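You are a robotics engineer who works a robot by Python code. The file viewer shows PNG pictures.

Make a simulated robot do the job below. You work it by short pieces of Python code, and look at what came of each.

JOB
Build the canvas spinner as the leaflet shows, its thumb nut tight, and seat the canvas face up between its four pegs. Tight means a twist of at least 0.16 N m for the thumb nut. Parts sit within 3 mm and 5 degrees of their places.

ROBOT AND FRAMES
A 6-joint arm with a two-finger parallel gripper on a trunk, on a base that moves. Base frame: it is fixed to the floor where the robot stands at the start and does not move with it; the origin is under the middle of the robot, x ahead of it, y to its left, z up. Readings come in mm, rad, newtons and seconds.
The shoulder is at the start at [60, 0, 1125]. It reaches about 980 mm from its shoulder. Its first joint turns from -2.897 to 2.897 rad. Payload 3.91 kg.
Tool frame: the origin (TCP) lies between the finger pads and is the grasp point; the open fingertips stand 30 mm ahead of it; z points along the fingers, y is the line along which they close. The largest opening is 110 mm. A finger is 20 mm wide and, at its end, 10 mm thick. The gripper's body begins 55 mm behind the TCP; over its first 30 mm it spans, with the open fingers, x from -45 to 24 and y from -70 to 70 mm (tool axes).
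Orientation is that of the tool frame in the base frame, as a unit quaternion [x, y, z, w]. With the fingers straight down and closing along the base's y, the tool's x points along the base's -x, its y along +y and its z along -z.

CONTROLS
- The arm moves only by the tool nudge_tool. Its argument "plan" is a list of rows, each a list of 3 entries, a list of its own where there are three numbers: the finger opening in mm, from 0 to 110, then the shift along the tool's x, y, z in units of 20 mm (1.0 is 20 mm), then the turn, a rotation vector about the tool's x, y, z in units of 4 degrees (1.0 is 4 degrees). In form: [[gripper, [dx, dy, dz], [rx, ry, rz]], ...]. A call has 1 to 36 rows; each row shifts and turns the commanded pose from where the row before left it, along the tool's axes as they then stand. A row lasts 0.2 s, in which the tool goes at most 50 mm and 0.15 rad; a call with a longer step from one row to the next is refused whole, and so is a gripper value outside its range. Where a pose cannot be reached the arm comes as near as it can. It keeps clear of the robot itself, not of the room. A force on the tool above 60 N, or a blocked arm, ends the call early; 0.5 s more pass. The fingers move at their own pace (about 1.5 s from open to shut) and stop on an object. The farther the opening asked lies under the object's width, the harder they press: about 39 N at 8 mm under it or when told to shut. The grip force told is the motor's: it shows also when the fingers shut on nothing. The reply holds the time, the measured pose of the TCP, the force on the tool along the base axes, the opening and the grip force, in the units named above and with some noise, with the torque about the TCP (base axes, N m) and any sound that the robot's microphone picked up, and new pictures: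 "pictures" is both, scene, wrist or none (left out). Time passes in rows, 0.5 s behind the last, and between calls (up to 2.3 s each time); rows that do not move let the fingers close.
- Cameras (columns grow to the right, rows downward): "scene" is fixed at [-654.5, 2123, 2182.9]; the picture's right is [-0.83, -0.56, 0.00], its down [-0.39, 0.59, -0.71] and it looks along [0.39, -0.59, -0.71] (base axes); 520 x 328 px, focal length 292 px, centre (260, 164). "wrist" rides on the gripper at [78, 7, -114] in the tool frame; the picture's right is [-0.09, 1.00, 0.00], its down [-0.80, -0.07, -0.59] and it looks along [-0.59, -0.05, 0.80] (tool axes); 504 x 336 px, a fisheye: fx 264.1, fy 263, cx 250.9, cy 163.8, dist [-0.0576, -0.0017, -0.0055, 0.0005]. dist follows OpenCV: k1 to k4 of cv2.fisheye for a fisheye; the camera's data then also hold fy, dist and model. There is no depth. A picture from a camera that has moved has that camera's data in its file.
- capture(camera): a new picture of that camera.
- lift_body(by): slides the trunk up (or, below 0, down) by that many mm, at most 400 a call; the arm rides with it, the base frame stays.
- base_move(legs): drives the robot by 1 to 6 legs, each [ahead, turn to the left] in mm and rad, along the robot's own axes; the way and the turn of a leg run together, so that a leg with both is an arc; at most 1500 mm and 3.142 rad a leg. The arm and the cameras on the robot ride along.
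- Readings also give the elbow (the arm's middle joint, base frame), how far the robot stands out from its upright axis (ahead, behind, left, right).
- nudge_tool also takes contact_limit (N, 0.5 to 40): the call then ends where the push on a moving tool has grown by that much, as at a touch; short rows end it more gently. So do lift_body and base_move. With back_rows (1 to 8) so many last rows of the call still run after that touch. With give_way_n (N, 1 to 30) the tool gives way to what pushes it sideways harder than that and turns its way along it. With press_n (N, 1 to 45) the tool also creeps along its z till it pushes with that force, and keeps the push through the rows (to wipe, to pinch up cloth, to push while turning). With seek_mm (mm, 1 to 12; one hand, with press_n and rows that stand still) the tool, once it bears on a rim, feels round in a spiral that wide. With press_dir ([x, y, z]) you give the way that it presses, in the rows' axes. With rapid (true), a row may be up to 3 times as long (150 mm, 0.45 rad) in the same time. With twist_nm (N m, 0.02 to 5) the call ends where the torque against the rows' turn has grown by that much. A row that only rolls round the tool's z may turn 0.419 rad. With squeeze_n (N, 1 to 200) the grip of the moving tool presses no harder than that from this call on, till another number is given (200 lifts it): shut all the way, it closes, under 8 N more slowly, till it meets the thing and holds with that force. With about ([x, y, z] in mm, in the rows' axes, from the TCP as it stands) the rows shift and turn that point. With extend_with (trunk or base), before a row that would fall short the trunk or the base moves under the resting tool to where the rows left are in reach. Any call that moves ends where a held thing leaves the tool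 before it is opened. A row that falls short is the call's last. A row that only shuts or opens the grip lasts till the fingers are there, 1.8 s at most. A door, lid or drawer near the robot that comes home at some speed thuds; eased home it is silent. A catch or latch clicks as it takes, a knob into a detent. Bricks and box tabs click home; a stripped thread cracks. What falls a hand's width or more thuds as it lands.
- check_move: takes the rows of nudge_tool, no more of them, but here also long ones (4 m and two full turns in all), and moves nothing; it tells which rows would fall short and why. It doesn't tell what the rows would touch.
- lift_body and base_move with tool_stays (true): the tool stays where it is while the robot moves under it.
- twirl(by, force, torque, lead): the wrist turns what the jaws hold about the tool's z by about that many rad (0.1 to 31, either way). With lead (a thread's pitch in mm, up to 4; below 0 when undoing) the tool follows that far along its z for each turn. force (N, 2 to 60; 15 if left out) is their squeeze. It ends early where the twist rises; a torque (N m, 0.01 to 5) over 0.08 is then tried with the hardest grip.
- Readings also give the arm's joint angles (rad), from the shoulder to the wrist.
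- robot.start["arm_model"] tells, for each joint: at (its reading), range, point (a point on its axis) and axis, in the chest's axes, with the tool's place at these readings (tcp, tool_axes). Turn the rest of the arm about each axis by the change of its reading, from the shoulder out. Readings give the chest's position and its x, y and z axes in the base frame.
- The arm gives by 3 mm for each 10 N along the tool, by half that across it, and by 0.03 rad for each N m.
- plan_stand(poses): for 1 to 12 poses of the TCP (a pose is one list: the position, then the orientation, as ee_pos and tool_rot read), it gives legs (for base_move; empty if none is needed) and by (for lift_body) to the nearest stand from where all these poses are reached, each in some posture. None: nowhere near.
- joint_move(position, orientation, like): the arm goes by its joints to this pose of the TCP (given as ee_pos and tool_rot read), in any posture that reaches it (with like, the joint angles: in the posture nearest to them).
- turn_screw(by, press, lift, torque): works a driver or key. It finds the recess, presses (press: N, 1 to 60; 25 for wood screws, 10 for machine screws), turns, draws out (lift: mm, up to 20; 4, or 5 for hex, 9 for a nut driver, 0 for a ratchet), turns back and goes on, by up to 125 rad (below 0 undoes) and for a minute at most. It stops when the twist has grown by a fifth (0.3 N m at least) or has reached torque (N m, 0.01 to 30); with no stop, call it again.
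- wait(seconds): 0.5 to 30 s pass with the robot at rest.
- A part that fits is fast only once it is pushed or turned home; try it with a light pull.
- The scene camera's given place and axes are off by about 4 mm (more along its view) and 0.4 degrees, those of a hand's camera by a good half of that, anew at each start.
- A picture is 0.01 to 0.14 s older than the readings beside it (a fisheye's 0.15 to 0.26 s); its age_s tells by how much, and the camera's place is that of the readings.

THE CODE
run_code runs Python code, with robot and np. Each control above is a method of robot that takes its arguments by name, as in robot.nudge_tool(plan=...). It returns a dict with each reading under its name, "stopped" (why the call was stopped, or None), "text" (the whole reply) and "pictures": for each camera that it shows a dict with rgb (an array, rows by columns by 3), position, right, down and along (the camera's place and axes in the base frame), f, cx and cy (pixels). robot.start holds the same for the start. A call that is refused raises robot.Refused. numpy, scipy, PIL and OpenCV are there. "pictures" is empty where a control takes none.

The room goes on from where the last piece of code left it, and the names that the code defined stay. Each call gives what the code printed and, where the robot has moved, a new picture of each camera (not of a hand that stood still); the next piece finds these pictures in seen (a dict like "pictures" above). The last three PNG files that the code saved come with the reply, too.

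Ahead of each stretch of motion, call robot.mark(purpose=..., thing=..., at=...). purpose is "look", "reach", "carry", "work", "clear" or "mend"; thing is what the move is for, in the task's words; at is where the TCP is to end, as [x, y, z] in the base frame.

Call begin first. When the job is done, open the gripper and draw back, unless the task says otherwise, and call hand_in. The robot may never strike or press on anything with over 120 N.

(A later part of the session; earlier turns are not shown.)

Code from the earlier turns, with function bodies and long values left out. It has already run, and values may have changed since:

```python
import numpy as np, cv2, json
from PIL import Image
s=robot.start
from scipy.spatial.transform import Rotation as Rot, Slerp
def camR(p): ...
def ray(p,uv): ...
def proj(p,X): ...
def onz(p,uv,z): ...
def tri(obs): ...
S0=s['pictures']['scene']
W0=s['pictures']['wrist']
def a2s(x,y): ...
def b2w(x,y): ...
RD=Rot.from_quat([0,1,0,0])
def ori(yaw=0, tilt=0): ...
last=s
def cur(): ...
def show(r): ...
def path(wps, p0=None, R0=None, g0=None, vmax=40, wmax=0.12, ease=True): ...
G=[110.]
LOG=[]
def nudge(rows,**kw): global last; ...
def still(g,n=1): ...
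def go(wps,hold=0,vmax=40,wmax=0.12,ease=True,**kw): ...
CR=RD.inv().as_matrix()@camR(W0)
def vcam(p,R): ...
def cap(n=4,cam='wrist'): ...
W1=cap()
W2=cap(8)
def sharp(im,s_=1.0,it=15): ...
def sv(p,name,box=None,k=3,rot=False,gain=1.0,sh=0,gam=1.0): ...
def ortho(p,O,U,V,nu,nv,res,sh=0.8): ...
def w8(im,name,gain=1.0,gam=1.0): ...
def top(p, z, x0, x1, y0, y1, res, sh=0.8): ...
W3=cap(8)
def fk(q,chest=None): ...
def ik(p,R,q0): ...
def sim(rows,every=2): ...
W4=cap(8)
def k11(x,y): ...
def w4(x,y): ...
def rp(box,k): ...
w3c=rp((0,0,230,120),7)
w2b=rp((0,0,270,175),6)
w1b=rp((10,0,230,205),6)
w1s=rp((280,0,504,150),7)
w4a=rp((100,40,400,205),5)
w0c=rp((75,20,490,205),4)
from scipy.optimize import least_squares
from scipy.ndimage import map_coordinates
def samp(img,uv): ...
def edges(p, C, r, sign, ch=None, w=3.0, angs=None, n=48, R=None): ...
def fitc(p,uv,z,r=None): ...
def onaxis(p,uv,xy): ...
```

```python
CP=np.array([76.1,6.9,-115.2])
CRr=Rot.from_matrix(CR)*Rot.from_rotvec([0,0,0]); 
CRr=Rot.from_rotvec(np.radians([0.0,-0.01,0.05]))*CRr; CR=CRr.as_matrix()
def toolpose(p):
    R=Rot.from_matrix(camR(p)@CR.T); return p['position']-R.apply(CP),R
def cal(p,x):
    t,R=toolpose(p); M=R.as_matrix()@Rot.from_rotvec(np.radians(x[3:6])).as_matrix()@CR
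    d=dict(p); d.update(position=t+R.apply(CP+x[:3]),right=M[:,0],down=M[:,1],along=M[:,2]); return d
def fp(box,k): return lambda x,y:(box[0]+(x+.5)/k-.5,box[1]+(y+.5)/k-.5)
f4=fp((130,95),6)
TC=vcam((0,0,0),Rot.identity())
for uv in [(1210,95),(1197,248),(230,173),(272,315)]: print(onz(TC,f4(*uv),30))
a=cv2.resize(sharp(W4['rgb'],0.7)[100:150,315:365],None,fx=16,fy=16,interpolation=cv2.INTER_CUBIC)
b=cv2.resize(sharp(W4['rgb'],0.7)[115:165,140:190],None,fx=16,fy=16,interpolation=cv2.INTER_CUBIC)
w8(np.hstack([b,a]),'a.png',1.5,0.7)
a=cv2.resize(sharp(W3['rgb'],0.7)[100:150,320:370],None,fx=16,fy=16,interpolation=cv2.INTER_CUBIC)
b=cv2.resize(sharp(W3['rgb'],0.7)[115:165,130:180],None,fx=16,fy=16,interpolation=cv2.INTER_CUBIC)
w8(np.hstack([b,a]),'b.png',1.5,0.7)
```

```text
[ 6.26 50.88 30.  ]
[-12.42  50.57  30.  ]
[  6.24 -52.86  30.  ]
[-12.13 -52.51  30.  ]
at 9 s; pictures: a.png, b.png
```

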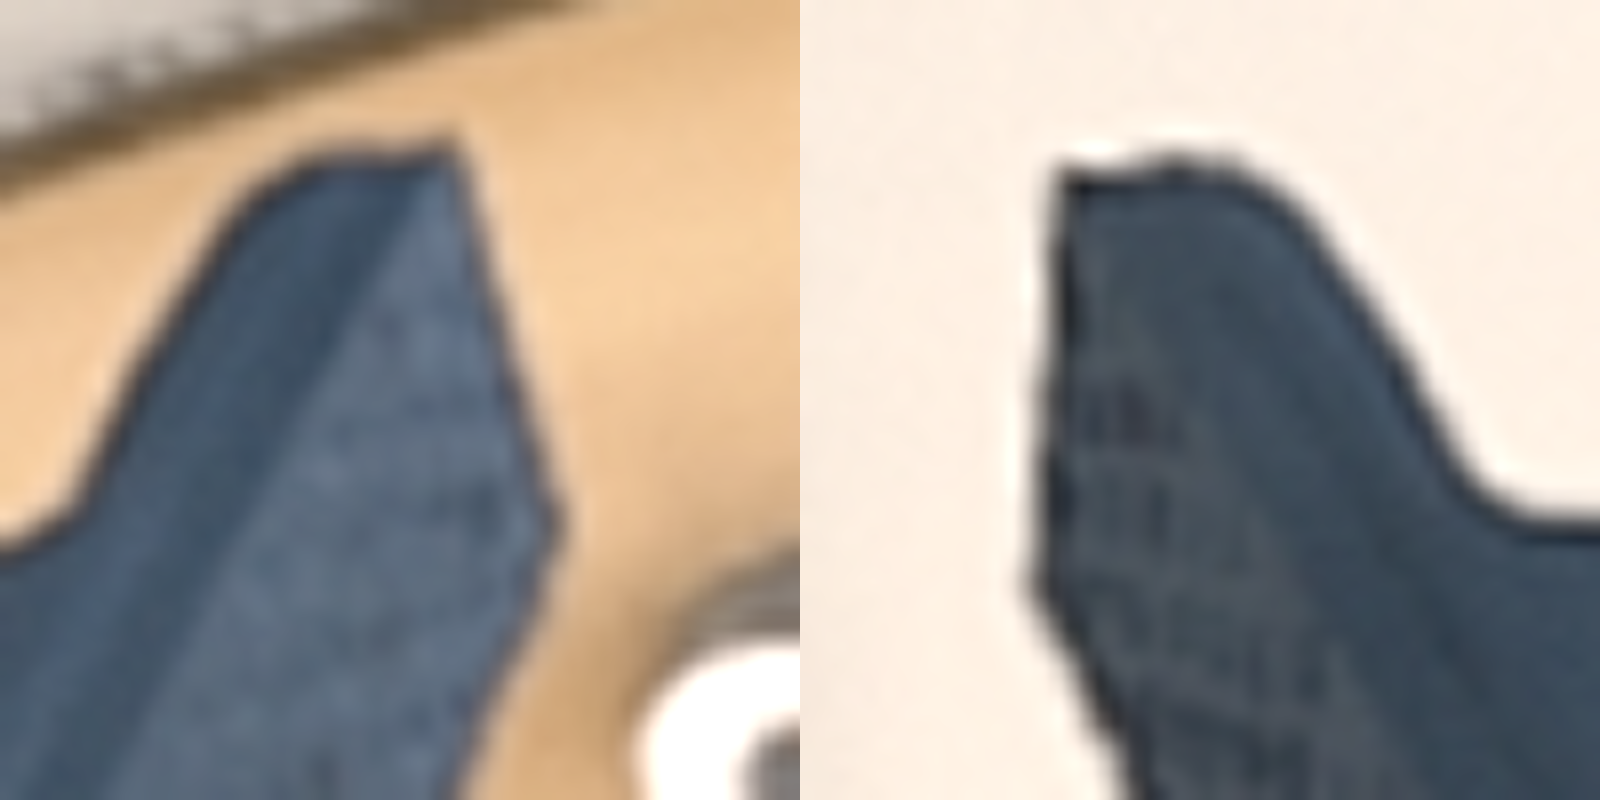

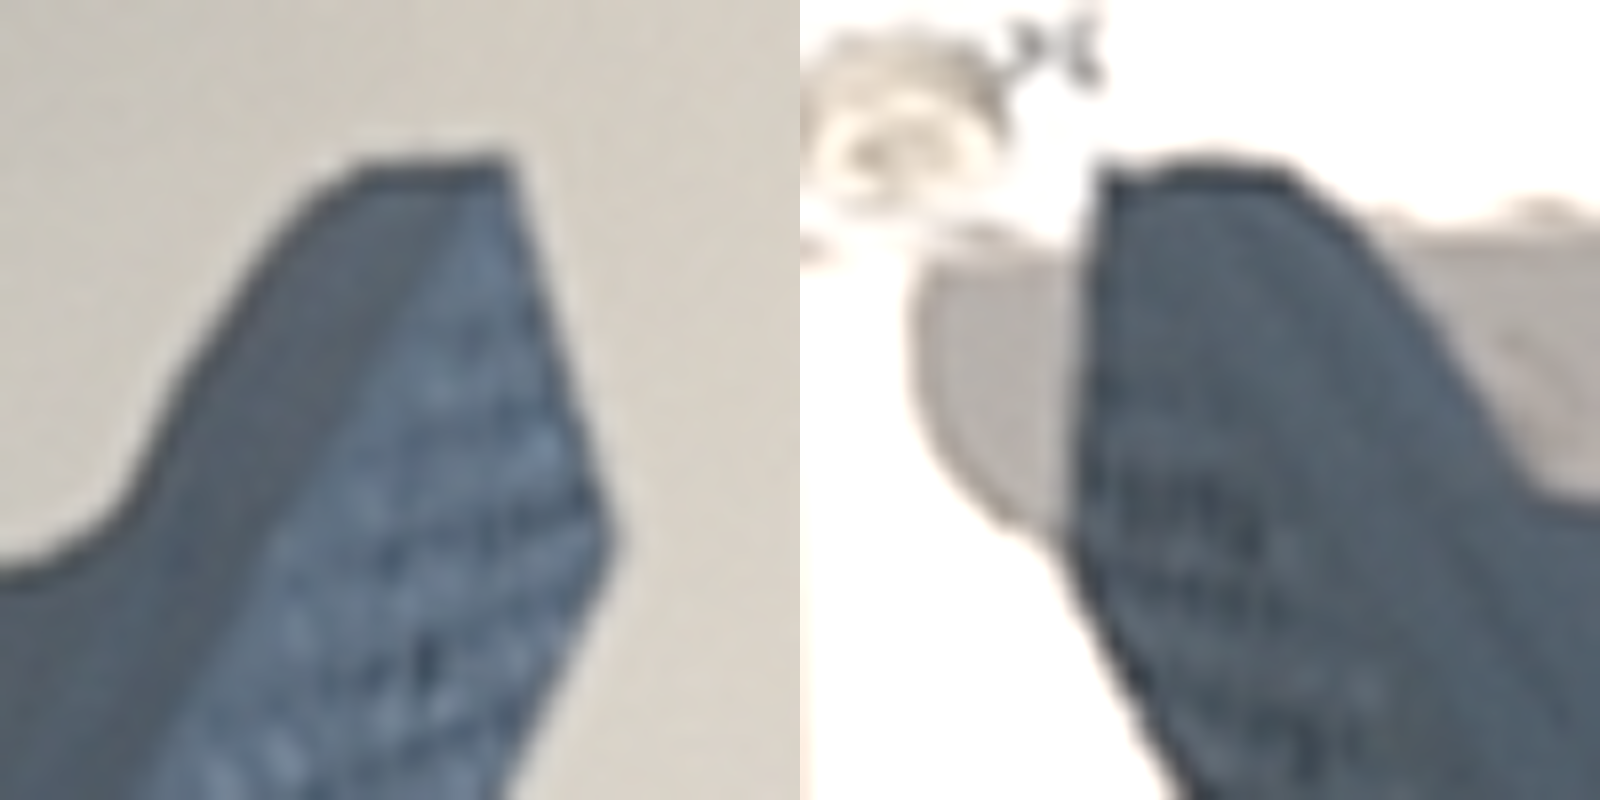

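```python
FING=[(100.2,+1,+1,fp((315,100),16)(1052-800,160)),(100.2,+1,-1,fp((315,100),16)(1028-800,592)),(100.2,-1,+1,fp((140,115),16)(458,128)),(100.2,-1,-1,fp((140,115),16)(570,532)),
      (110.3,+1,+1,fp((320,100),16)(1095-800,160)),(110.3,+1,-1,fp((320,100),16)(1062-800,550)),(110.3,-1,+1,fp((130,115),16)(512,148)),(110.3,-1,-1,fp((130,115),16)(622,545))]
def blob(p,uv,rad=4,sign=-1,ch=None):
    img=p['rgb'].astype(float)@(np.array([1/3,1/3,1/3]) if ch is None else np.array(ch,float))
    u,v=uv
    for it in range(5):
        xs,ys=np.meshgrid(np.linspace(-rad,rad,33),np.linspace(-rad,rad,33)); m=np.hypot(xs,ys)<=rad
        val=sign*samp(img,np.stack([u+xs,v+ys],-1)); ring=(np.hypot(xs,ys)>rad*.85)&m
        bg=np.median(val[ring]); pk=val[m].max(); w=np.clip(val-bg-0.3*(pk-bg),0,None)*m
        u+=(w*xs).sum()/w.sum(); v+=(w*ys).sum()/w.sum()
    return (u,v)
TR={'dot':[(W0,blob(W0,b2w(804,407))),(W1,blob(W1,b2w(670,63)))],
'ring':[(W4,blob(W4,w4a(1038,203),8)),(W0,blob(W0,w0c(1225,364),3.5)),(W1,blob(W1,w1b(712,1125),4))],
'hub':[(W0,blob(W0,b2w(562,499),5)),(W1,blob(W1,b2w(385,251),5))],
'h1':[(W0,blob(W0,b2w(638,463),3.5)),(W1,blob(W1,b2w(460,177)))],
'h2':[(W0,blob(W0,b2w(645,518),3.5)),(W1,blob(W1,b2w(488,253)))],
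'h5':[(W3,blob(W3,w3c(465,442))),(W2,blob(W2,w2b(1070,663),3.5)),(W1,blob(W1,w1b(197,218),3.5))],
'h4':[(W3,blob(W3,w3c(577,563))),(W2,blob(W2,w2b(1165,737),3.5)),(W1,blob(W1,w1b(240,319),3.5))],
'h3':[(W3,w3c(787,782)),(W2,w2b(1323,860)),(W1,w1b(318,503))],
'b2':[(W3,blob(W3,w3c(1550,412),3)),(W1,blob(W1,w1b(943,484),3))],
'teal1':[(W3,blob(W3,w3c(203,715),4,-1,(1,0,0))),(W1,blob(W1,b2w(685,429),3,-1,(1,0,0)))],
'bFL':[(W4,w4a(567,600)),(W0,w0c(1028,467))],
'bFR':[(W4,w4(1392,497)),(W0,w0c(1598,432)),(W1,w1b(1218,988))],
'bBL':[(W3,w3c(232,408)),(W1,w1b(70,156))],
'cBL':[(W3,w3c(508,232)),(W2,w2b(1072,513)),(W1,w1b(258,74))],
'boss':[(W4,w4(33,545)),(W1,w1s(1100,840))]}
def resid(x,useF=True,ret=False):
    out=list(x[:3]/2.3)+list(x[3:6]/0.25); pts={}
    cache={}
    for k,obs in TR.items():
        ob=[]
        for p,uv in obs:
            if id(p) not in cache: cache[id(p)]=cal(p,x)
            ob.append((cache[id(p)],uv))
        X,e=tri(ob); pts[k]=(X,e)
        for p,uv in ob: out+=list((proj(p,X)-np.array(uv))/0.4)
    if useF:
        T=cal(TC,x)
        for w,sy,sx,uv in FING: out+=list((proj(T,(sx*x[6],sy*(w/2+x[7]),30+x[8]))-np.array(uv))/0.4)
    out+=[(x[6]-9.5)/1,x[7]/0.3,x[8]/0.5]
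    return pts if ret else np.array(out)
for useF in (False,True):
    f=least_squares(lambda x:resid(x,useF),np.r_[np.zeros(6),9.5,0,0],loss='soft_l1')
    print(f.x,f.cost,np.sqrt(np.diag(np.linalg.inv(f.jac.T@f.jac))))
XC=f.x.copy()
for k,v in resid(XC,ret=True).items(): print(k,*v)
print(resid(XC)[-19:-3]*.4)
```

```text
[-0.62  1.08 -0.69 -0.07  0.4   0.46  9.5   0.    0.  ] 9.38755825291663 [1.95 2.48 1.21 0.12 0.17 0.09 1.   0.3  0.5 ]
[ 1.04  1.37  0.99 -0.04  0.3   0.36  9.43  0.59 -0.35] 18.826524967822973 [0.54 0.28 1.1  0.09 0.13 0.08 0.17 0.41 0.65]
dot [ 662.6  -189.01  794.72] [0.24, 0.32]
ring [ 579.17 -360.75  815.07] [0.27, 0.11, 0.08]
hub [ 711.52 -382.76  820.48] [0.06, 0.08]
h1 [ 684.04 -316.34  819.54] [0.05, 0.06]
h2 [ 736.14 -319.87  819.81] [0.0, 0.0]
h5 [ 952.74 -335.45  820.88] [0.16, 0.38, 0.28]
h4 [ 899.69 -330.67  821.99] [0.18, 0.39, 0.24]
h3 [ 818.51 -325.3   821.92] [0.33, 0.49, 0.25]
b2 [ 747.2  -571.86  820.82] [0.1, 0.1]
teal1 [ 918.11 -252.65  797.62] [0.13, 0.1]
bFL [ 537.61 -251.78  808.97] [0.47, 0.19]
bFR [ 501.74 -590.02  804.78] [0.16, 0.73, 0.83]
bBL [1021.55 -309.5   798.5 ] [0.15, 0.12]
cBL [1001.47 -378.28  843.46] [0.41, 0.16, 0.21]
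boss [700.87  -0.34 832.53] [0.61, 0.56]
[-0.08 -0.28 -0.07 -1.08  0.29  0.57  0.16  0.02 -0.12 -0.57  0.08  1.12 -0.23  0.27  0.04 -0.09]
at 9 s; pictures: none, as the robot has not moved
```

```python
def C(p): return cal(p,XC)
def cur():
    p=last['pictures'].get('wrist') if last.get('pictures') else None
    if p is None: p=robot.capture(camera='wrist')['pictures']['wrist']
    return toolpose(p)
for z in (812,816,820):
    for W,uv,w in ((W4,w4a(700,311),3),(W0,w0c(1094,381),5)):
        c=onz(C(W),uv,z); print(z,fitc(C(W),edges(C(W),c,26.5,1,w=w,angs=np.arange(-100,100,8)),z))
robot.mark(purpose='reach',thing='black disc',at=[580,-291,842])
r=go([((570,-288,876),ori(-18,2),72),((580,-291,850),ori(-18,0),72)],vmax=25,pictures='wrist')
W5=cap(6); sv(W5,'a.png',box=(150,50,350,205),k=7,gain=1.3,sh=0.8,gam=0.85)
print(cur()[0])
```

```text
812 [ 582.93 -292.3    27.96    0.15]
812 [ 580.78 -291.69   26.46    0.23]
816 [ 579.69 -291.15   27.32    0.16]
816 [ 579.05 -290.93   26.24    0.23]
820 [ 576.36 -289.98   26.69    0.15]
820 [ 577.31 -290.18   26.03    0.23]
{'stopped': None, 't': 10.4, 'ee_pos': [579.7, -289.4, 848.7], 'tool_rot': [0.156, 0.988, 0.0, 0.003], 'contact_force': [-0.1, 0.2, 0.2], 'wrist_torque': [0.0, -0.03, -0.01], 'width': 71.6, 'grasp_force': 0.1, 'joint angles': [0.51, 0.939, 0.0, 1.573, 0.003, 0.627, -0.201]}
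  > joints allow a turn about the tool's z of: [3.142, -2.793]
[ 579.72 -288.54  848.31]
at 10 s; pictures: scene, wrist, a.png
```

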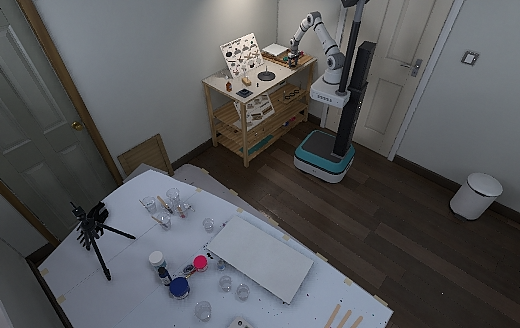

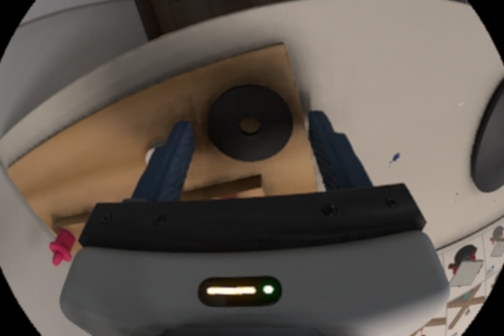

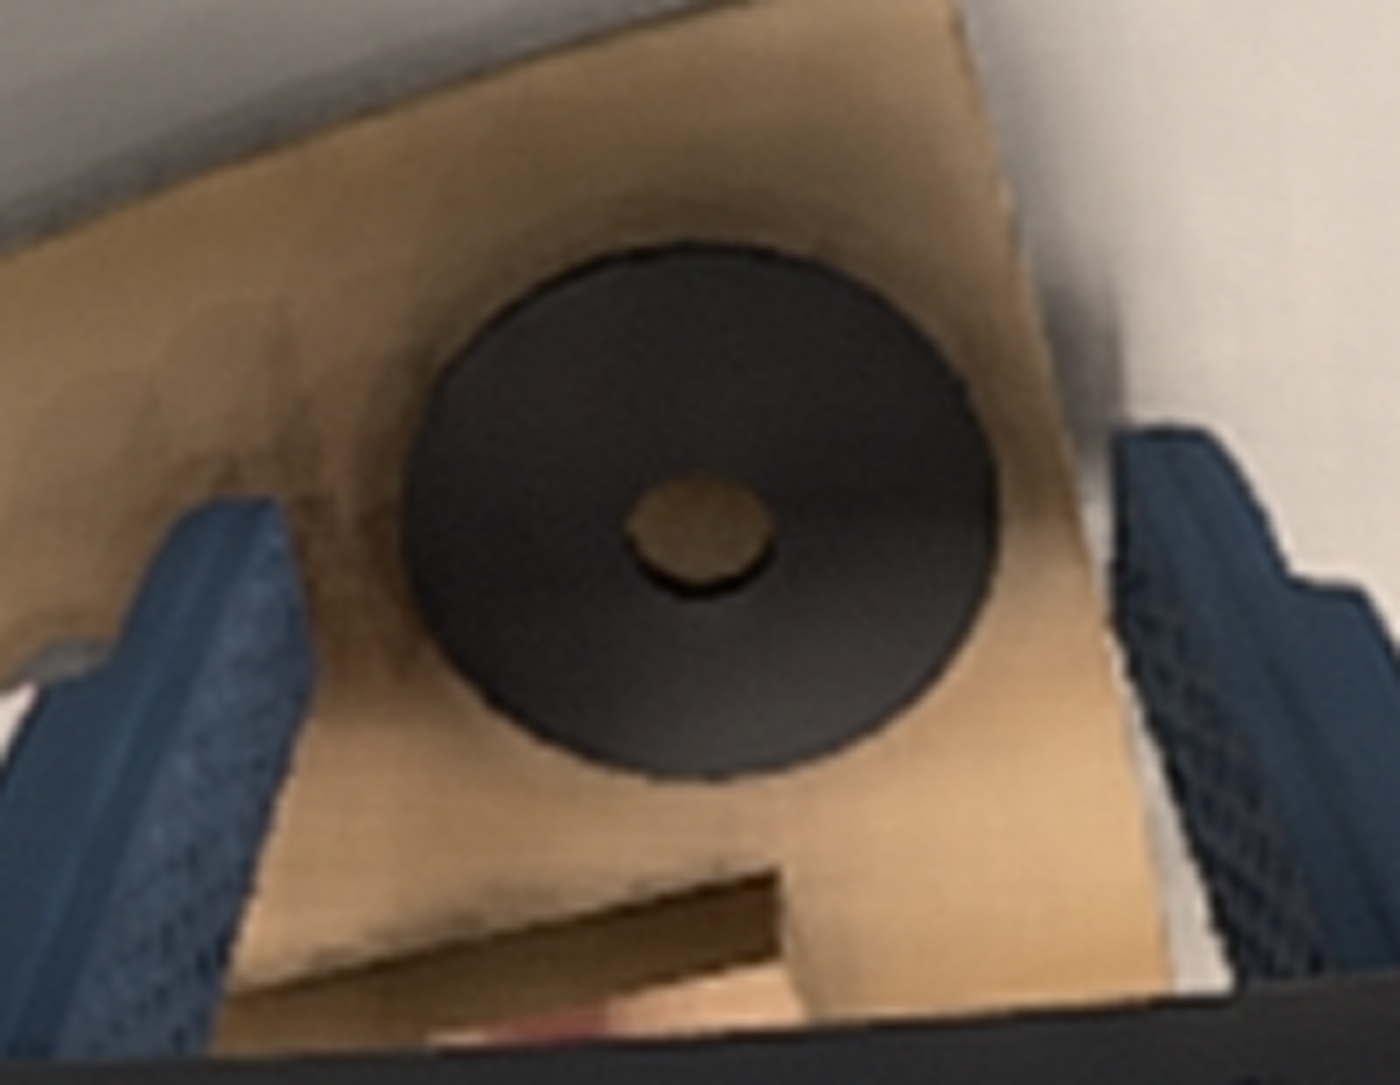

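```python
tg=[((660,-150,1120),ori(-8,10)),((815,0,1075),ori(-10,42)),((800,-160,1045),ori(-12,42)),((525,-275,890),ori(-18,10)),((580,-291,850),ori(-18,0))]
rs=[s]+LOG; pc,Rc=toolpose(W0); print(pc,np.degrees((Rc*RD.inv()).as_rotvec()))
for i,(p,R) in enumerate(tg):
    pm,Rm=np.array(rs[i]['ee_pos']),Rot.from_quat(rs[i]['tool_rot'])
    if i==4: pm,Rm=toolpose(W4)
    d=Rm.inv().apply(np.array(p)-pm); dR=Rm.inv()*R
    pc=pc+Rc.apply(d); Rc=Rc*dR
    pt,Rt=toolpose(rs[i+1]['pictures']['wrist'])
    print('cmd',pc,'cam-cmd',pt-pc,np.degrees((Rt*Rc.inv()).as_rotvec()),'ee-cmd',rs[i+1]['ee_pos']-pc,'cam-target',pt-p)
f5=fp((150,50),7)
for z in (812,814,816,818,820):
    o=[]
    for W,uv,w in ((W4,w4a(700,311),3),(W5,f5(700,535),3)):
        c=onz(C(W),uv,z); o.append(fitc(C(W),edges(C(W),c,26.8,1,w=w,angs=np.arange(-100,100,6)),z))
    print(z,*o)
print(tri([(C(W4),w4a(667,175)),(C(W5),f5(780,872))]),tri([(C(W4),w4a(664,118)),(C(W5),f5(781,957))]))
```

```text
[ 444.89 -207.53 1188.79] [0.   0.01 0.05]
cmd [ 660.52 -149.85 1118.95] cam-cmd [ 2.23  1.18 -0.21] [-0.01  0.32  0.13] ee-cmd [ 1.08  0.75 -0.35] cam-target [ 2.75  1.33 -1.26]
cmd [ 814.7    -1.38 1075.93] cam-cmd [ 1.14 -1.15  1.16] [0.   0.05 0.09] ee-cmd [ 2.2  -0.82  1.97] cam-target [ 0.83 -2.52  2.08]
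cmd [ 797.48 -159.1  1042.81] cam-cmd [0.25 0.03 1.22] [ 0.1  -0.07 -0.11] ee-cmd [ 0.82 -0.3   0.49] cam-target [-2.28  0.93 -0.97]
cmd [ 524.54 -276.03  889.89] cam-cmd [-1.04 -1.5   0.96] [ 0.1   0.05 -0.09] ee-cmd [-0.24 -0.47  0.81] cam-target [-1.5  -2.53  0.84]
cmd [ 581.1  -289.48  849.12] cam-cmd [-1.37  0.94 -0.81] [ 0.09 -0.35  0.03] ee-cmd [-1.4   0.08 -0.42] cam-target [-0.28  2.46 -1.69]
812 [ 582.93 -292.28   27.99    0.18] [ 582.02 -289.51   28.03    0.16]
814 [ 581.29 -291.7    27.67    0.18] [ 581.03 -289.09   27.67    0.18]
816 [ 579.63 -291.11   27.36    0.18] [ 580.03 -288.65   27.3     0.2 ]
818 [ 577.97 -290.53   27.04    0.17] [ 579.04 -288.22   26.93    0.2 ]
820 [ 576.3  -289.94   26.73    0.17] [ 578.06 -287.79   26.55    0.2 ]
(array([ 627.27, -301.06,  804.39]), [1.39, 1.89]) (array([ 622.66, -299.79,  823.93]), [1.5, 2.1])
at 10 s; pictures: none, as the robot has not moved
```

```python
print(seen['wrist']['position'],W5['position'],[q['age_s'] for q in W5['all']])
for i in range(5):
    r=robot.wait(seconds=0.5); p=robot.capture(camera='wrist')['pictures']['wrist']
    t,R=toolpose(p); print(r['t'],r['ee_pos'],t,fk(r['joint angles'],r['chest position'])[0],np.degrees((R*ori(-18,0).inv()).as_rotvec()),r['joint angles'],r['chest position'])
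W5b=cap(4)
c=onz(C(W5b),f5(700,535),816); print(fitc(C(W5b),edges(C(W5b),c,26.8,1,angs=np.arange(-100,100,6)),816))
print(cv2.phaseCorrelate(W5['rgb'].mean(2)[20:190,190:300],W5b['rgb'].mean(2)[20:190,190:300]))
```

```text
[ 508.6 -258.6  963. ] [ 508.6 -258.6  963. ] [0.216, 0.216, 0.216, 0.216, 0.216, 0.216]
10.9 [579.5, -289.4, 849.1] [ 579.54 -288.58  848.79] [ 579.55 -291.19  850.04] [-0.02 -0.47  0.12] [0.51, 0.937, 0.0, 1.573, 0.003, 0.625, -0.201] [0.2, -1.1, 1124.7]
11.4 [579.5, -289.4, 849.1] [ 579.53 -288.58  848.78] [ 579.13 -290.96  849.79] [-0.02 -0.46  0.12] [0.51, 0.937, 0.0, 1.574, 0.003, 0.625, -0.201] [0.2, -1.1, 1124.7]
11.9 [579.4, -289.4, 849.1] [ 579.52 -288.57  848.78] [ 579.13 -290.96  849.79] [-0.02 -0.46  0.12] [0.51, 0.937, 0.0, 1.574, 0.003, 0.625, -0.201] [0.2, -1.1, 1124.7]
12.4 [579.4, -289.4, 849.1] [ 579.52 -288.57  848.68] [ 578.78 -290.75  849.79] [-0.02 -0.46  0.12] [0.51, 0.937, 0.0, 1.574, 0.003, 0.627, -0.201] [0.2, -1.1, 1124.7]
12.9 [579.5, -289.4, 849.1] [ 579.53 -288.57  848.78] [ 578.78 -290.75  849.79] [-0.02 -0.46  0.12] [0.51, 0.937, 0.0, 1.574, 0.003, 0.627, -0.201] [0.2, -1.1, 1124.7]
[ 580.73 -289.56   27.52    0.15]
((-0.20548340513886387, 0.7298165262525202), 0.8905447678752165)
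at 13 s; pictures: scene, wrist
```

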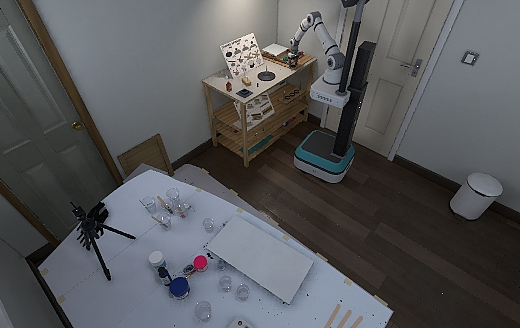

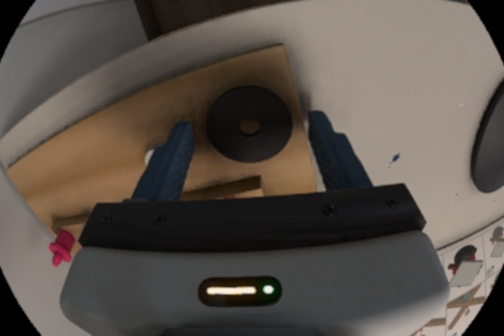

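```python
CMD=[pc.copy(),Rc]
def show(r):
    print({k:r.get(k) for k in ['stopped','t','ee_pos','contact_force','wrist_torque','width','grasp_force','joint angles']})
    for l in r['text'].split('\n'):
        if not any(l.startswith(k) for k in ['t:','ee_pos','tool_rot','contact_force','wrist_torque','width','grasp_force','joint angles','elbow','trunk travel','robot x','stands out','chest','joints allow']): print('  >',l)
def meas():
    p=robot.capture(camera='wrist')['pictures']['wrist']; t,R=toolpose(p)
    R2=Rot.from_quat(last['tool_rot'])
    return (t+np.array(last['ee_pos']))/2, R*Rot.from_rotvec(0.5*(R.inv()*R2).as_rotvec())
def cur(): return CMD[0].copy(),CMD[1]
def resync():
    CMD[0],CMD[1]=meas()
def nudge(rows,**kw):
    global last
    r=robot.nudge_tool(plan=rows,**kw); last=r; G[0]=rows[-1][0]; LOG.append(r); show(r)
    p,R=cur()
    for g,d,rv in rows:
        p=p+R.apply(np.array(d)*20); R=R*Rot.from_rotvec(np.radians(np.array(rv)*4))
    CMD[0],CMD[1]=p,R
    t,Rm=meas()
    print('  meas',t,'meas-cmd',t-p,np.degrees((Rm*R.inv()).as_rotvec()))
    if r['stopped'] or 'press_n' in kw or 'give_way_n' in kw or np.linalg.norm(t-p)>6: CMD[0],CMD[1]=t,Rm
    return r
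def rel(d,g=None,n=1,rv=(0,0,0)):
    # shift d (base axes, mm) in n rows
    dd=cur()[1].inv().apply(d)/20/n
    return [[float(G[0] if g is None else g),[float(x) for x in dd],[float(x)/4/n for x in rv]] for i in range(n)]
def intool(p,X):
    t,R=toolpose(p); return R.inv().apply(np.array(X)-t)
print(intool(W5b,(580.7,-289.6,816)))
r=nudge(rel((1.0,-0.8,-8),64,2)+still(0),squeeze_n=18)
W6=cap(4); sv(W6,'a.png',box=(170,70,330,205),k=7,gain=1.5,sh=0.8,gam=0.85)
```

```text
[-1.17 -0.69 32.79]
{'stopped': None, 't': 14.8, 'ee_pos': [582.2, -292.0, 841.6], 'contact_force': [-0.4, -0.5, 0.2], 'wrist_torque': [0.03, 0.0, 0.01], 'width': 52.0, 'grasp_force': 19.2, 'joint angles': [0.51, 0.96, 0.0, 1.553, 0.003, 0.627, -0.201]}
  meas [ 581.48 -291.07  841.35] meas-cmd [-0.62 -0.78  0.23] [ 0.14 -0.15  0.04]
at 15 s; pictures: scene, wrist, a.png
```

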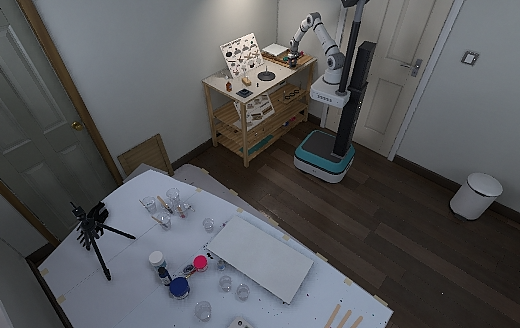

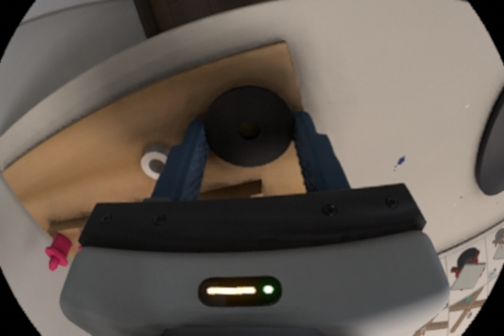

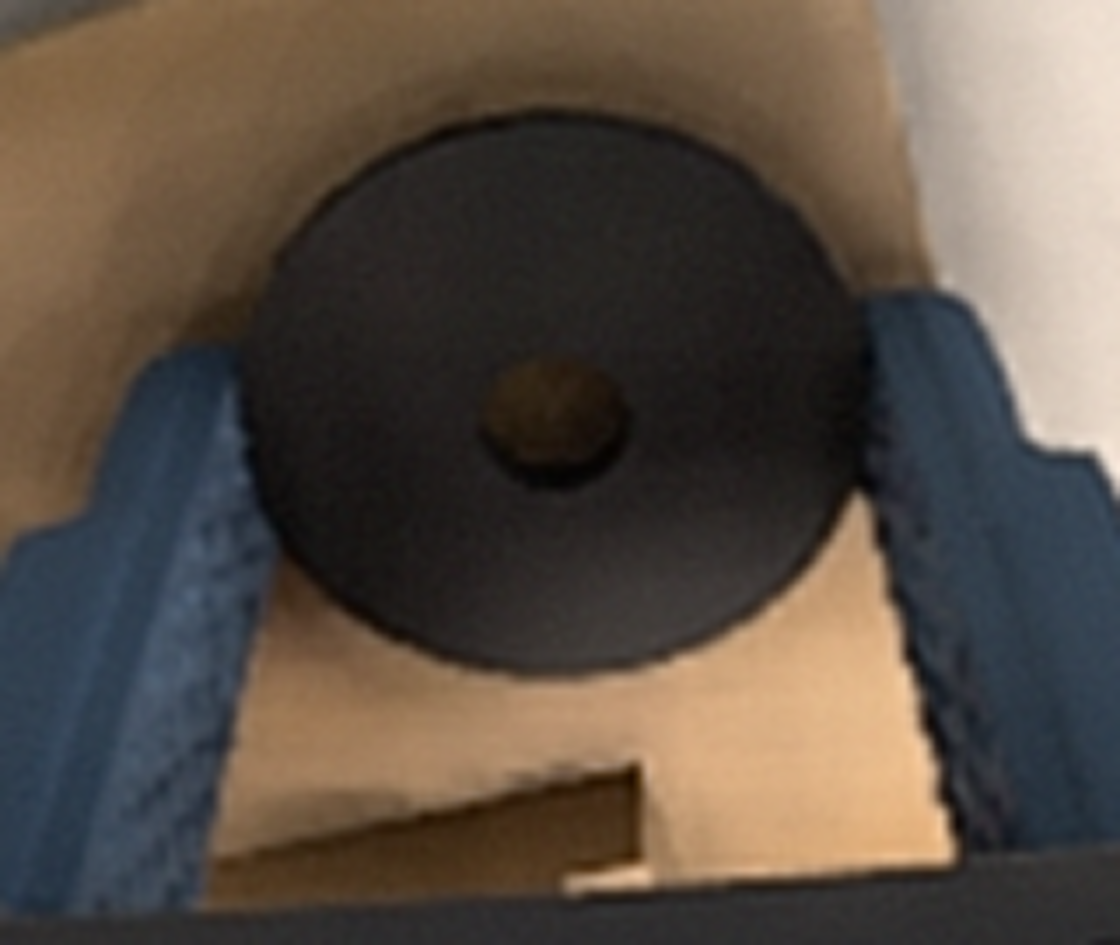

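```python
p0,R0=cur()
wp=[(p0+[0,2,35],ori(-18),0),((615,-215,940),ori(-13),0),((690,-80,962),ori(-5),0)]
print(proj(C(vcam(*wp[-1][:2])),[(701,0,911),(701,0,833),(580,-290,815)]))
robot.mark(purpose='carry',thing='black disc',at=[701,0,862])
r=go(wp,hold=2,pictures='wrist')
W7=cap(6); sv(W7,'a.png',box=(280,30,430,170),k=8,gain=1.3,sh=0.8,gam=0.85); sv(W7,'b.png',k=3,rot=True,gain=1.3,sh=0.8,gam=0.85)
```

```text
[[359.98 112.45]
 [331.79  79.31]
 [ 61.85  41.16]]
{'stopped': None, 't': 17.3, 'ee_pos': [689.7, -82.6, 964.2], 'contact_force': [1.0, -0.1, -0.8], 'wrist_torque': [-0.04, -0.02, -0.03], 'width': 52.0, 'grasp_force': 18.4, 'joint angles': [0.129, 0.831, 0.0, 1.401, 0.0, 0.911, -0.04]}
  > mean force: [0.32, 0.14, -0.34]
  meas [689.92 -81.92 963.88] meas-cmd [-0.08 -1.92  1.88] [-0.02  0.1  -0.06]
at 17 s; pictures: scene, wrist, a.png, b.png
```

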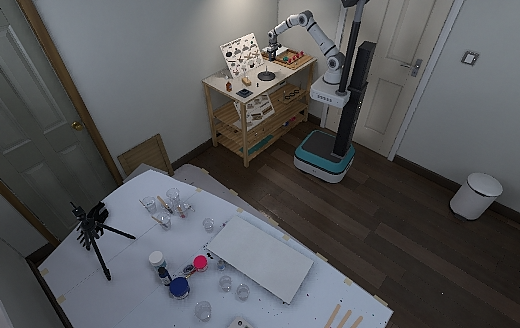

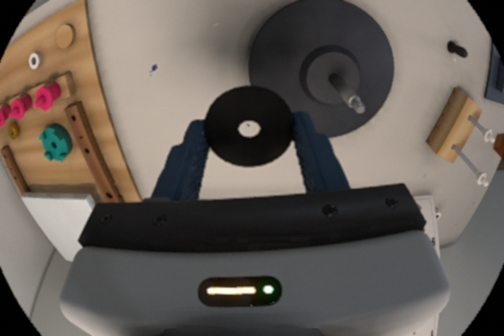

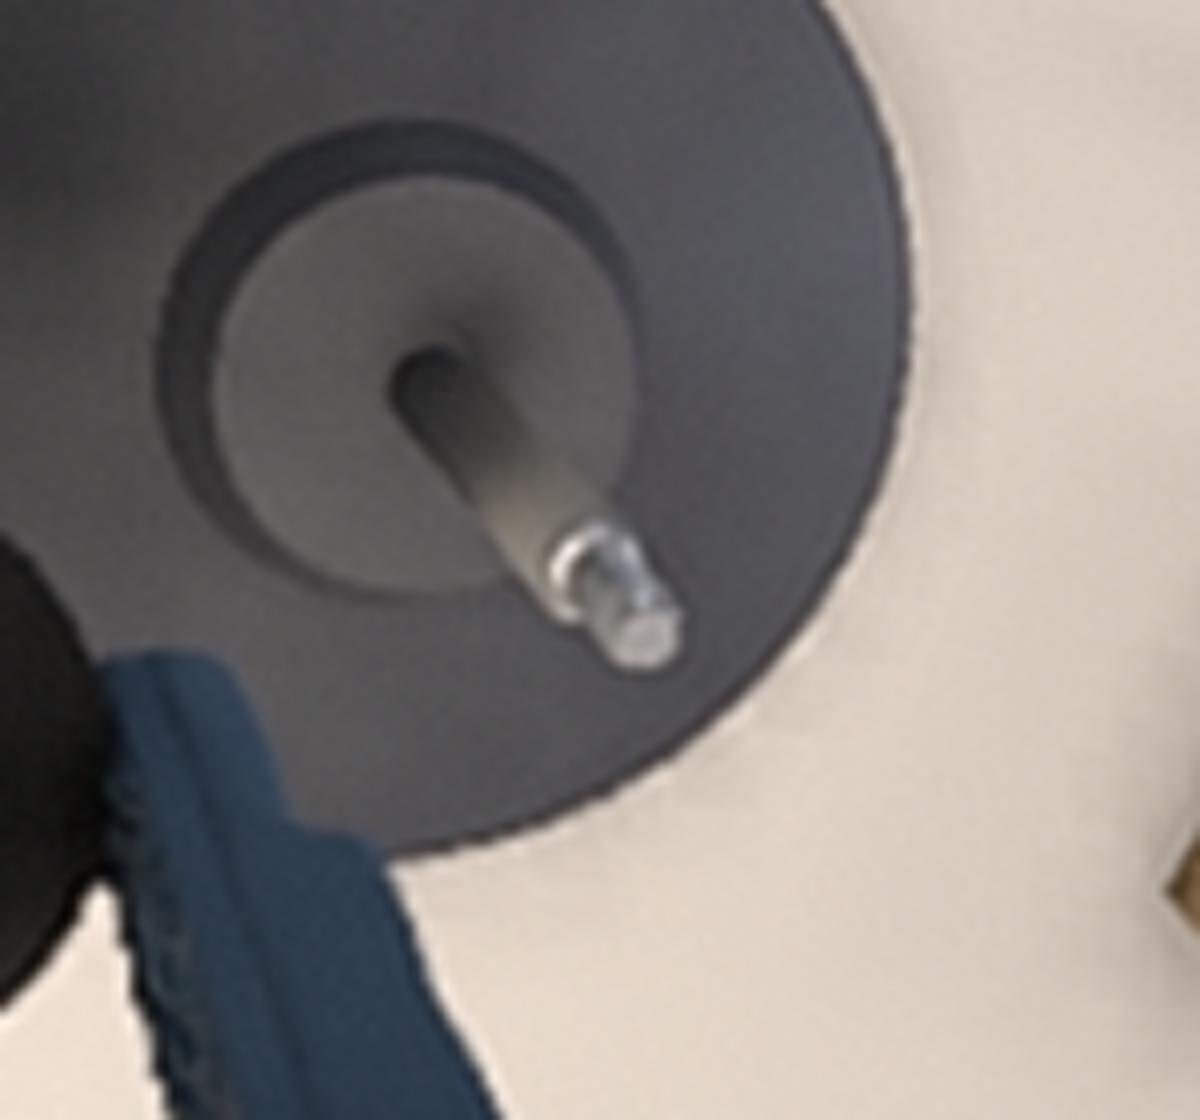

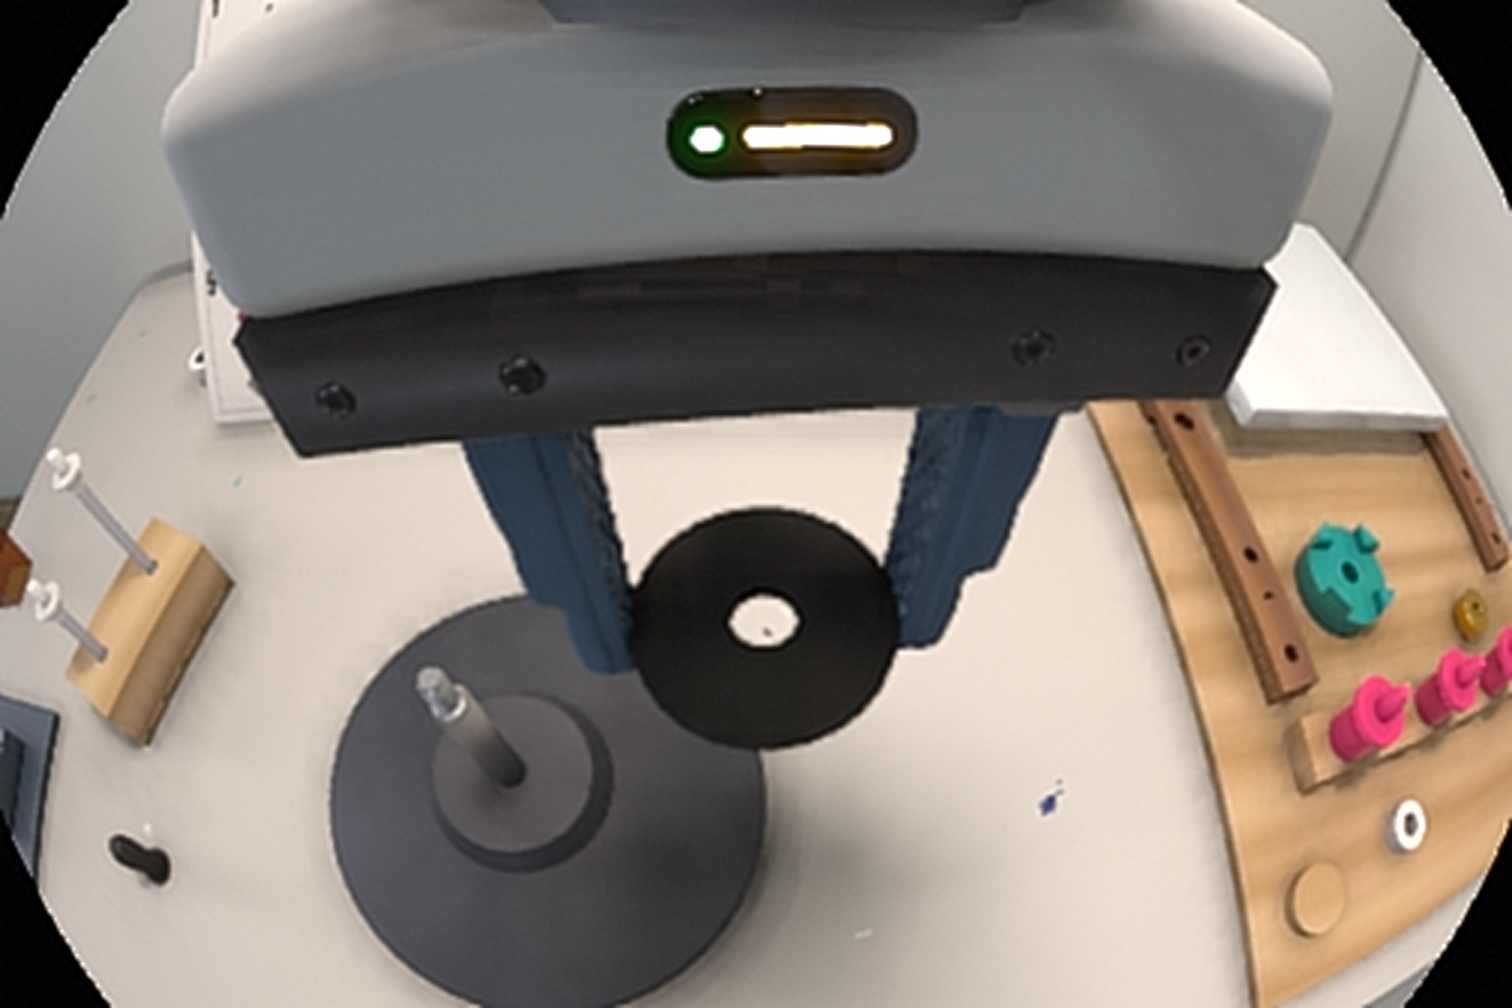

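```python
f7=fp((280,30),8)
print('tip',tri([(C(W7),f7(646,635)),(C(W1),w1s(965,722))]))
print('foot',tri([(C(W7),f7(430,386)),(C(W1),w1s(1098,838)),(C(W4),w4(33,545))]))
for z in (826,829,832,835):
    c=onz(C(W7),f7(425,385),z); a=fitc(C(W7),edges(C(W7),c,27,-1,w=2.5,angs=np.arange(-170,-60,5).tolist()+np.arange(130,185,5).tolist()),z)
    c=onz(C(W1),w1s(1098,838),z); b=fitc(C(W1),edges(C(W1),c,27,-1,w=3,angs=np.arange(-170,-60,5).tolist()+np.arange(160,185,5).tolist()),z)
    print(z,a,b,onz(C(W7),f7(425,385),z))
for z in (797,803,806):
    print('base',z,fitc(C(W7),edges(C(W7),(701,0,z),83,1,w=5,angs=np.arange(0,130,5).tolist()+np.arange(200,260,5).tolist()),z),fitc(C(W1),edges(C(W1),(701,0,z),83,1,w=5,angs=np.arange(-110,110,5)),z))
for z in (902,906,910,914): print(z,onz(C(W7),f7(646,635),z),onz(C(W7),f7(596,574),z-16))
TCc=C(TC)
def held(p): 
    d=dict(TCc); d['rgb']=p['rgb']; return d
H=held(W7)
for z in (23,25,27):
    print(z,fitc(H,edges(H,(0,0,z),27,1,w=3,angs=np.arange(-70,-20,5).tolist()+np.arange(120,240,5).tolist()),z),fitc(H,edges(H,(0,0,z),6.5,-1,w=2,angs=np.arange(-80,80,10)),z))
```

```text
tip (array([709.45,   7.19, 891.12]), [0.15, 0.09])
foot (array([701.34,   0.52, 832.08]), [0.62, 0.76, 0.41])
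826 [703.32   2.45  28.74   0.08] [703.78   1.9   28.45   0.11] [702.84   1.98 826.  ]
829 [702.33   1.71  28.5    0.09] [702.73   0.97  28.3    0.12] [701.78   1.17 829.  ]
832 [701.3    0.92  28.19   0.09] [701.68   0.04  28.15   0.12] [700.72   0.36 832.  ]
835 [700.23   0.1   27.84   0.09] [700.66  -0.87  28.01   0.12] [699.66  -0.44 835.  ]
base 797 [697.99   0.26  82.31   2.35] [702.56   1.17  85.98   2.48]
base 803 [701.87   1.37  86.07   0.47] [701.68   0.82  86.06   0.17]
base 806 [701.5    0.98  85.72   0.29] [701.05   0.41  85.81   0.24]
902 [703.94   3.05 902.  ] [704.35   3.51 886.  ]
906 [701.89   1.48 906.  ] [702.47   2.06 890.  ]
910 [699.84  -0.09 910.  ] [700.58   0.61 894.  ]
914 [697.79  -1.66 914.  ] [698.7   -0.84 898.  ]
23 [ 2.41 -0.31 27.17  0.15] [1.97 0.05 6.44 0.25]
25 [ 1.41 -0.45 27.58  0.18] [ 1.14 -0.16  6.69  0.14]
27 [ 0.34 -0.59 28.    0.22] [ 0.02 -0.31  6.83  0.04]
at 17 s; pictures: none, as the robot has not moved
```

```python
SP=np.array([701.3,0.6,0]); RS=ori(-5)
def over(xy,off,z,R=RS):
    o=R.apply([off[0],off[1],0]); return np.array([xy[0]-o[0],xy[1]-o[1],z])
resync()
T=over(SP,(1.6,-0.3),940)
r=go([(T+[-2,-18,15],RS,0),(T,RS,0)],hold=2,vmax=30,pictures='wrist')
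W8=cap(6)
def ov(p,name,box,k,circs=(),pts=(),gain=1.3,sh=0.8,gam=0.85,lines=()):
    im=sharp(p['rgb'],sh) if sh else p['rgb'].astype(np.float32)
    im=cv2.resize(im[box[1]:box[3],box[0]:box[2]],None,fx=k,fy=k,interpolation=cv2.INTER_CUBIC)
    im=(255*(np.clip(im*gain,0,255)/255)**gam).astype(np.uint8).copy()
    A=np.linspace(0,2*np.pi,60); cols=[(255,0,0),(0,255,0),(0,160,255),(255,255,0),(255,0,255),(0,255,255)]
    T_=lambda X:((proj(p,X)-np.array(box[:2])+.5)*k-.5)
    for i,(c,r_) in enumerate(circs):
        X=np.array(c)+r_*np.stack([np.cos(A),np.sin(A),0*A],1)
        cv2.polylines(im,[np.round(T_(X)).astype(np.int32)],True,cols[i%6],1)
    for i,L in enumerate(lines):
        L=np.array(L,float); X=np.concatenate([np.linspace(L[j],L[j+1],20) for j in range(len(L)-1)])
        cv2.polylines(im,[np.round(T_(X)).astype(np.int32)],False,cols[i%6],1)
    for X in pts: cv2.drawMarker(im,tuple(int(v) for v in np.round(T_(X))),(255,255,0),cv2.MARKER_CROSS,12,1)
    Image.fromarray(im).save(name)
ov(C(W8),'a.png',(200,50,300,175),9,circs=[(SP+[0,0,907.5],4),(SP+[0,0,831.5],28.2)],gain=1.8)
print(intool(W8,SP+[0,0,907.5]))
```

```text
{'stopped': None, 't': 18.8, 'ee_pos': [703.6, 1.2, 938.7], 'contact_force': [-0.7, -0.4, -0.9], 'wrist_torque': [0.01, 0.02, 0.0], 'width': 52.0, 'grasp_force': 19.3, 'joint angles': [0.0, 0.887, 0.0, 1.37, 0.0, 0.887, 0.091]}
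  > mean force: [0.06, 0.12, -0.11]
  meas [703.72   1.09 938.46] meas-cmd [ 0.8   0.33 -1.54] [-0.    0.15 -0.04]
[ 2.47 -0.59 30.72]
at 19 s; pictures: scene, wrist, a.png
```

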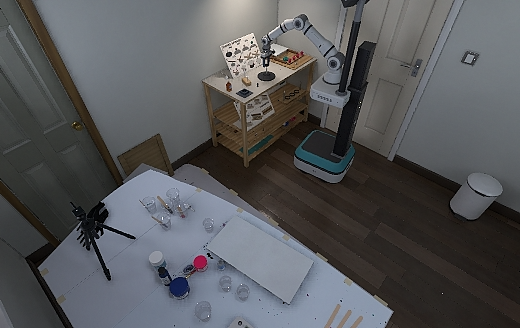

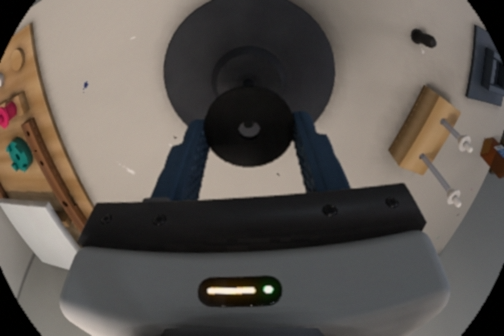

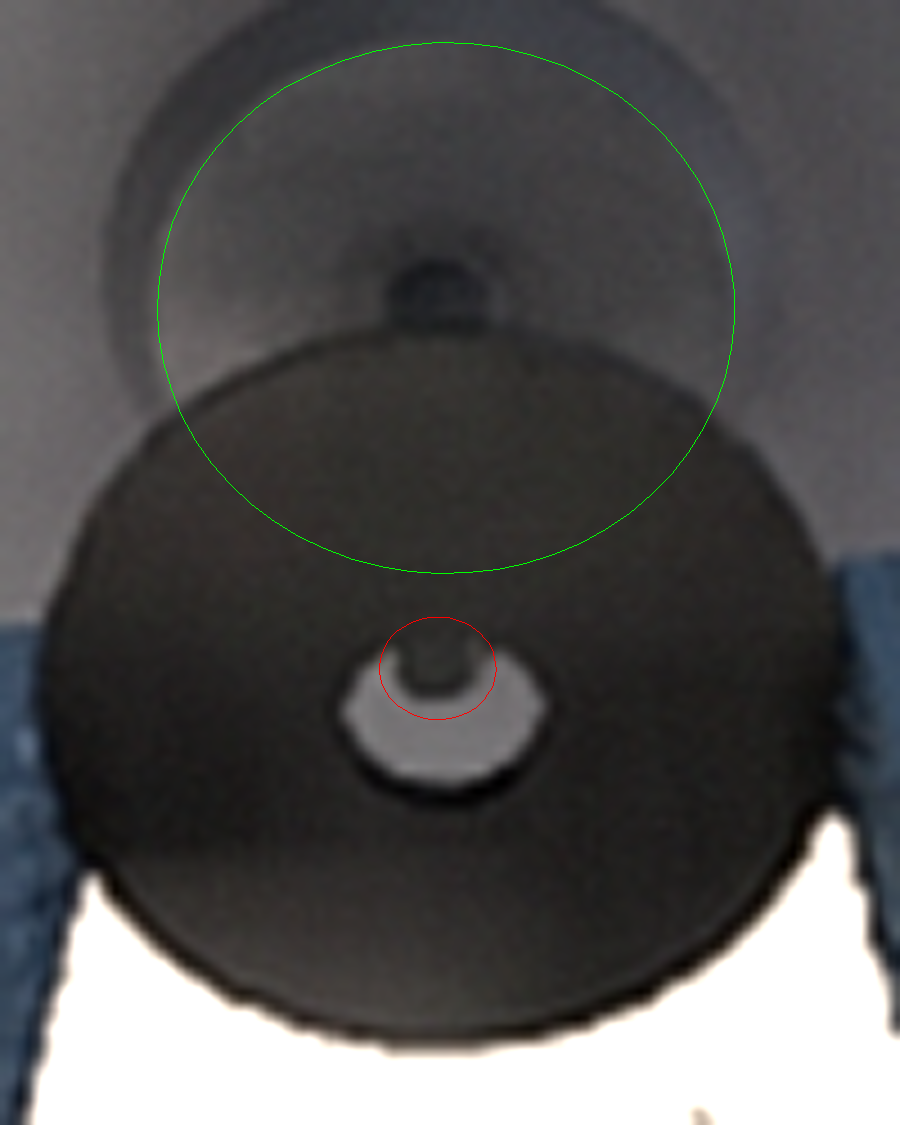

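```python
resync()
d=RS.apply([1.3,-0.4,0])
r=nudge(rel(d+[0,0,-3],0,1)+rel((0,0,-73),0,15),contact_limit=4,pictures='wrist')
W9=cap(4); ov(C(W9),'a.png',(170,50,330,200),7,circs=[(SP+[0,0,907.5],3),(SP+[0,0,831.5],28.2)],gain=1.8)
```

```text
{'stopped': "stopped in row 7: the force on the tool changed by as much as was asked; the commanded pose now lies on the row's line, as far along as the tool got", 't': 20.8, 'ee_pos': [704.2, -0.2, 915.9], 'contact_force': [1.8, -2.6, 0.1], 'wrist_torque': [-0.02, 0.01, -0.02], 'width': 52.0, 'grasp_force': 18.7, 'joint angles': [-0.002, 0.92, 0.0, 1.374, -0.002, 0.848, 0.093]}
  > stopped in row 7: the force on the tool changed by as much as was asked; the commanded pose now lies on the row's line, as far along as the tool got
  meas [703.37   0.32 916.  ] meas-cmd [ 0.97 -0.48 53.54] [-0.1  -0.07  0.01]
at 21 s; pictures: scene, wrist, a.png
```

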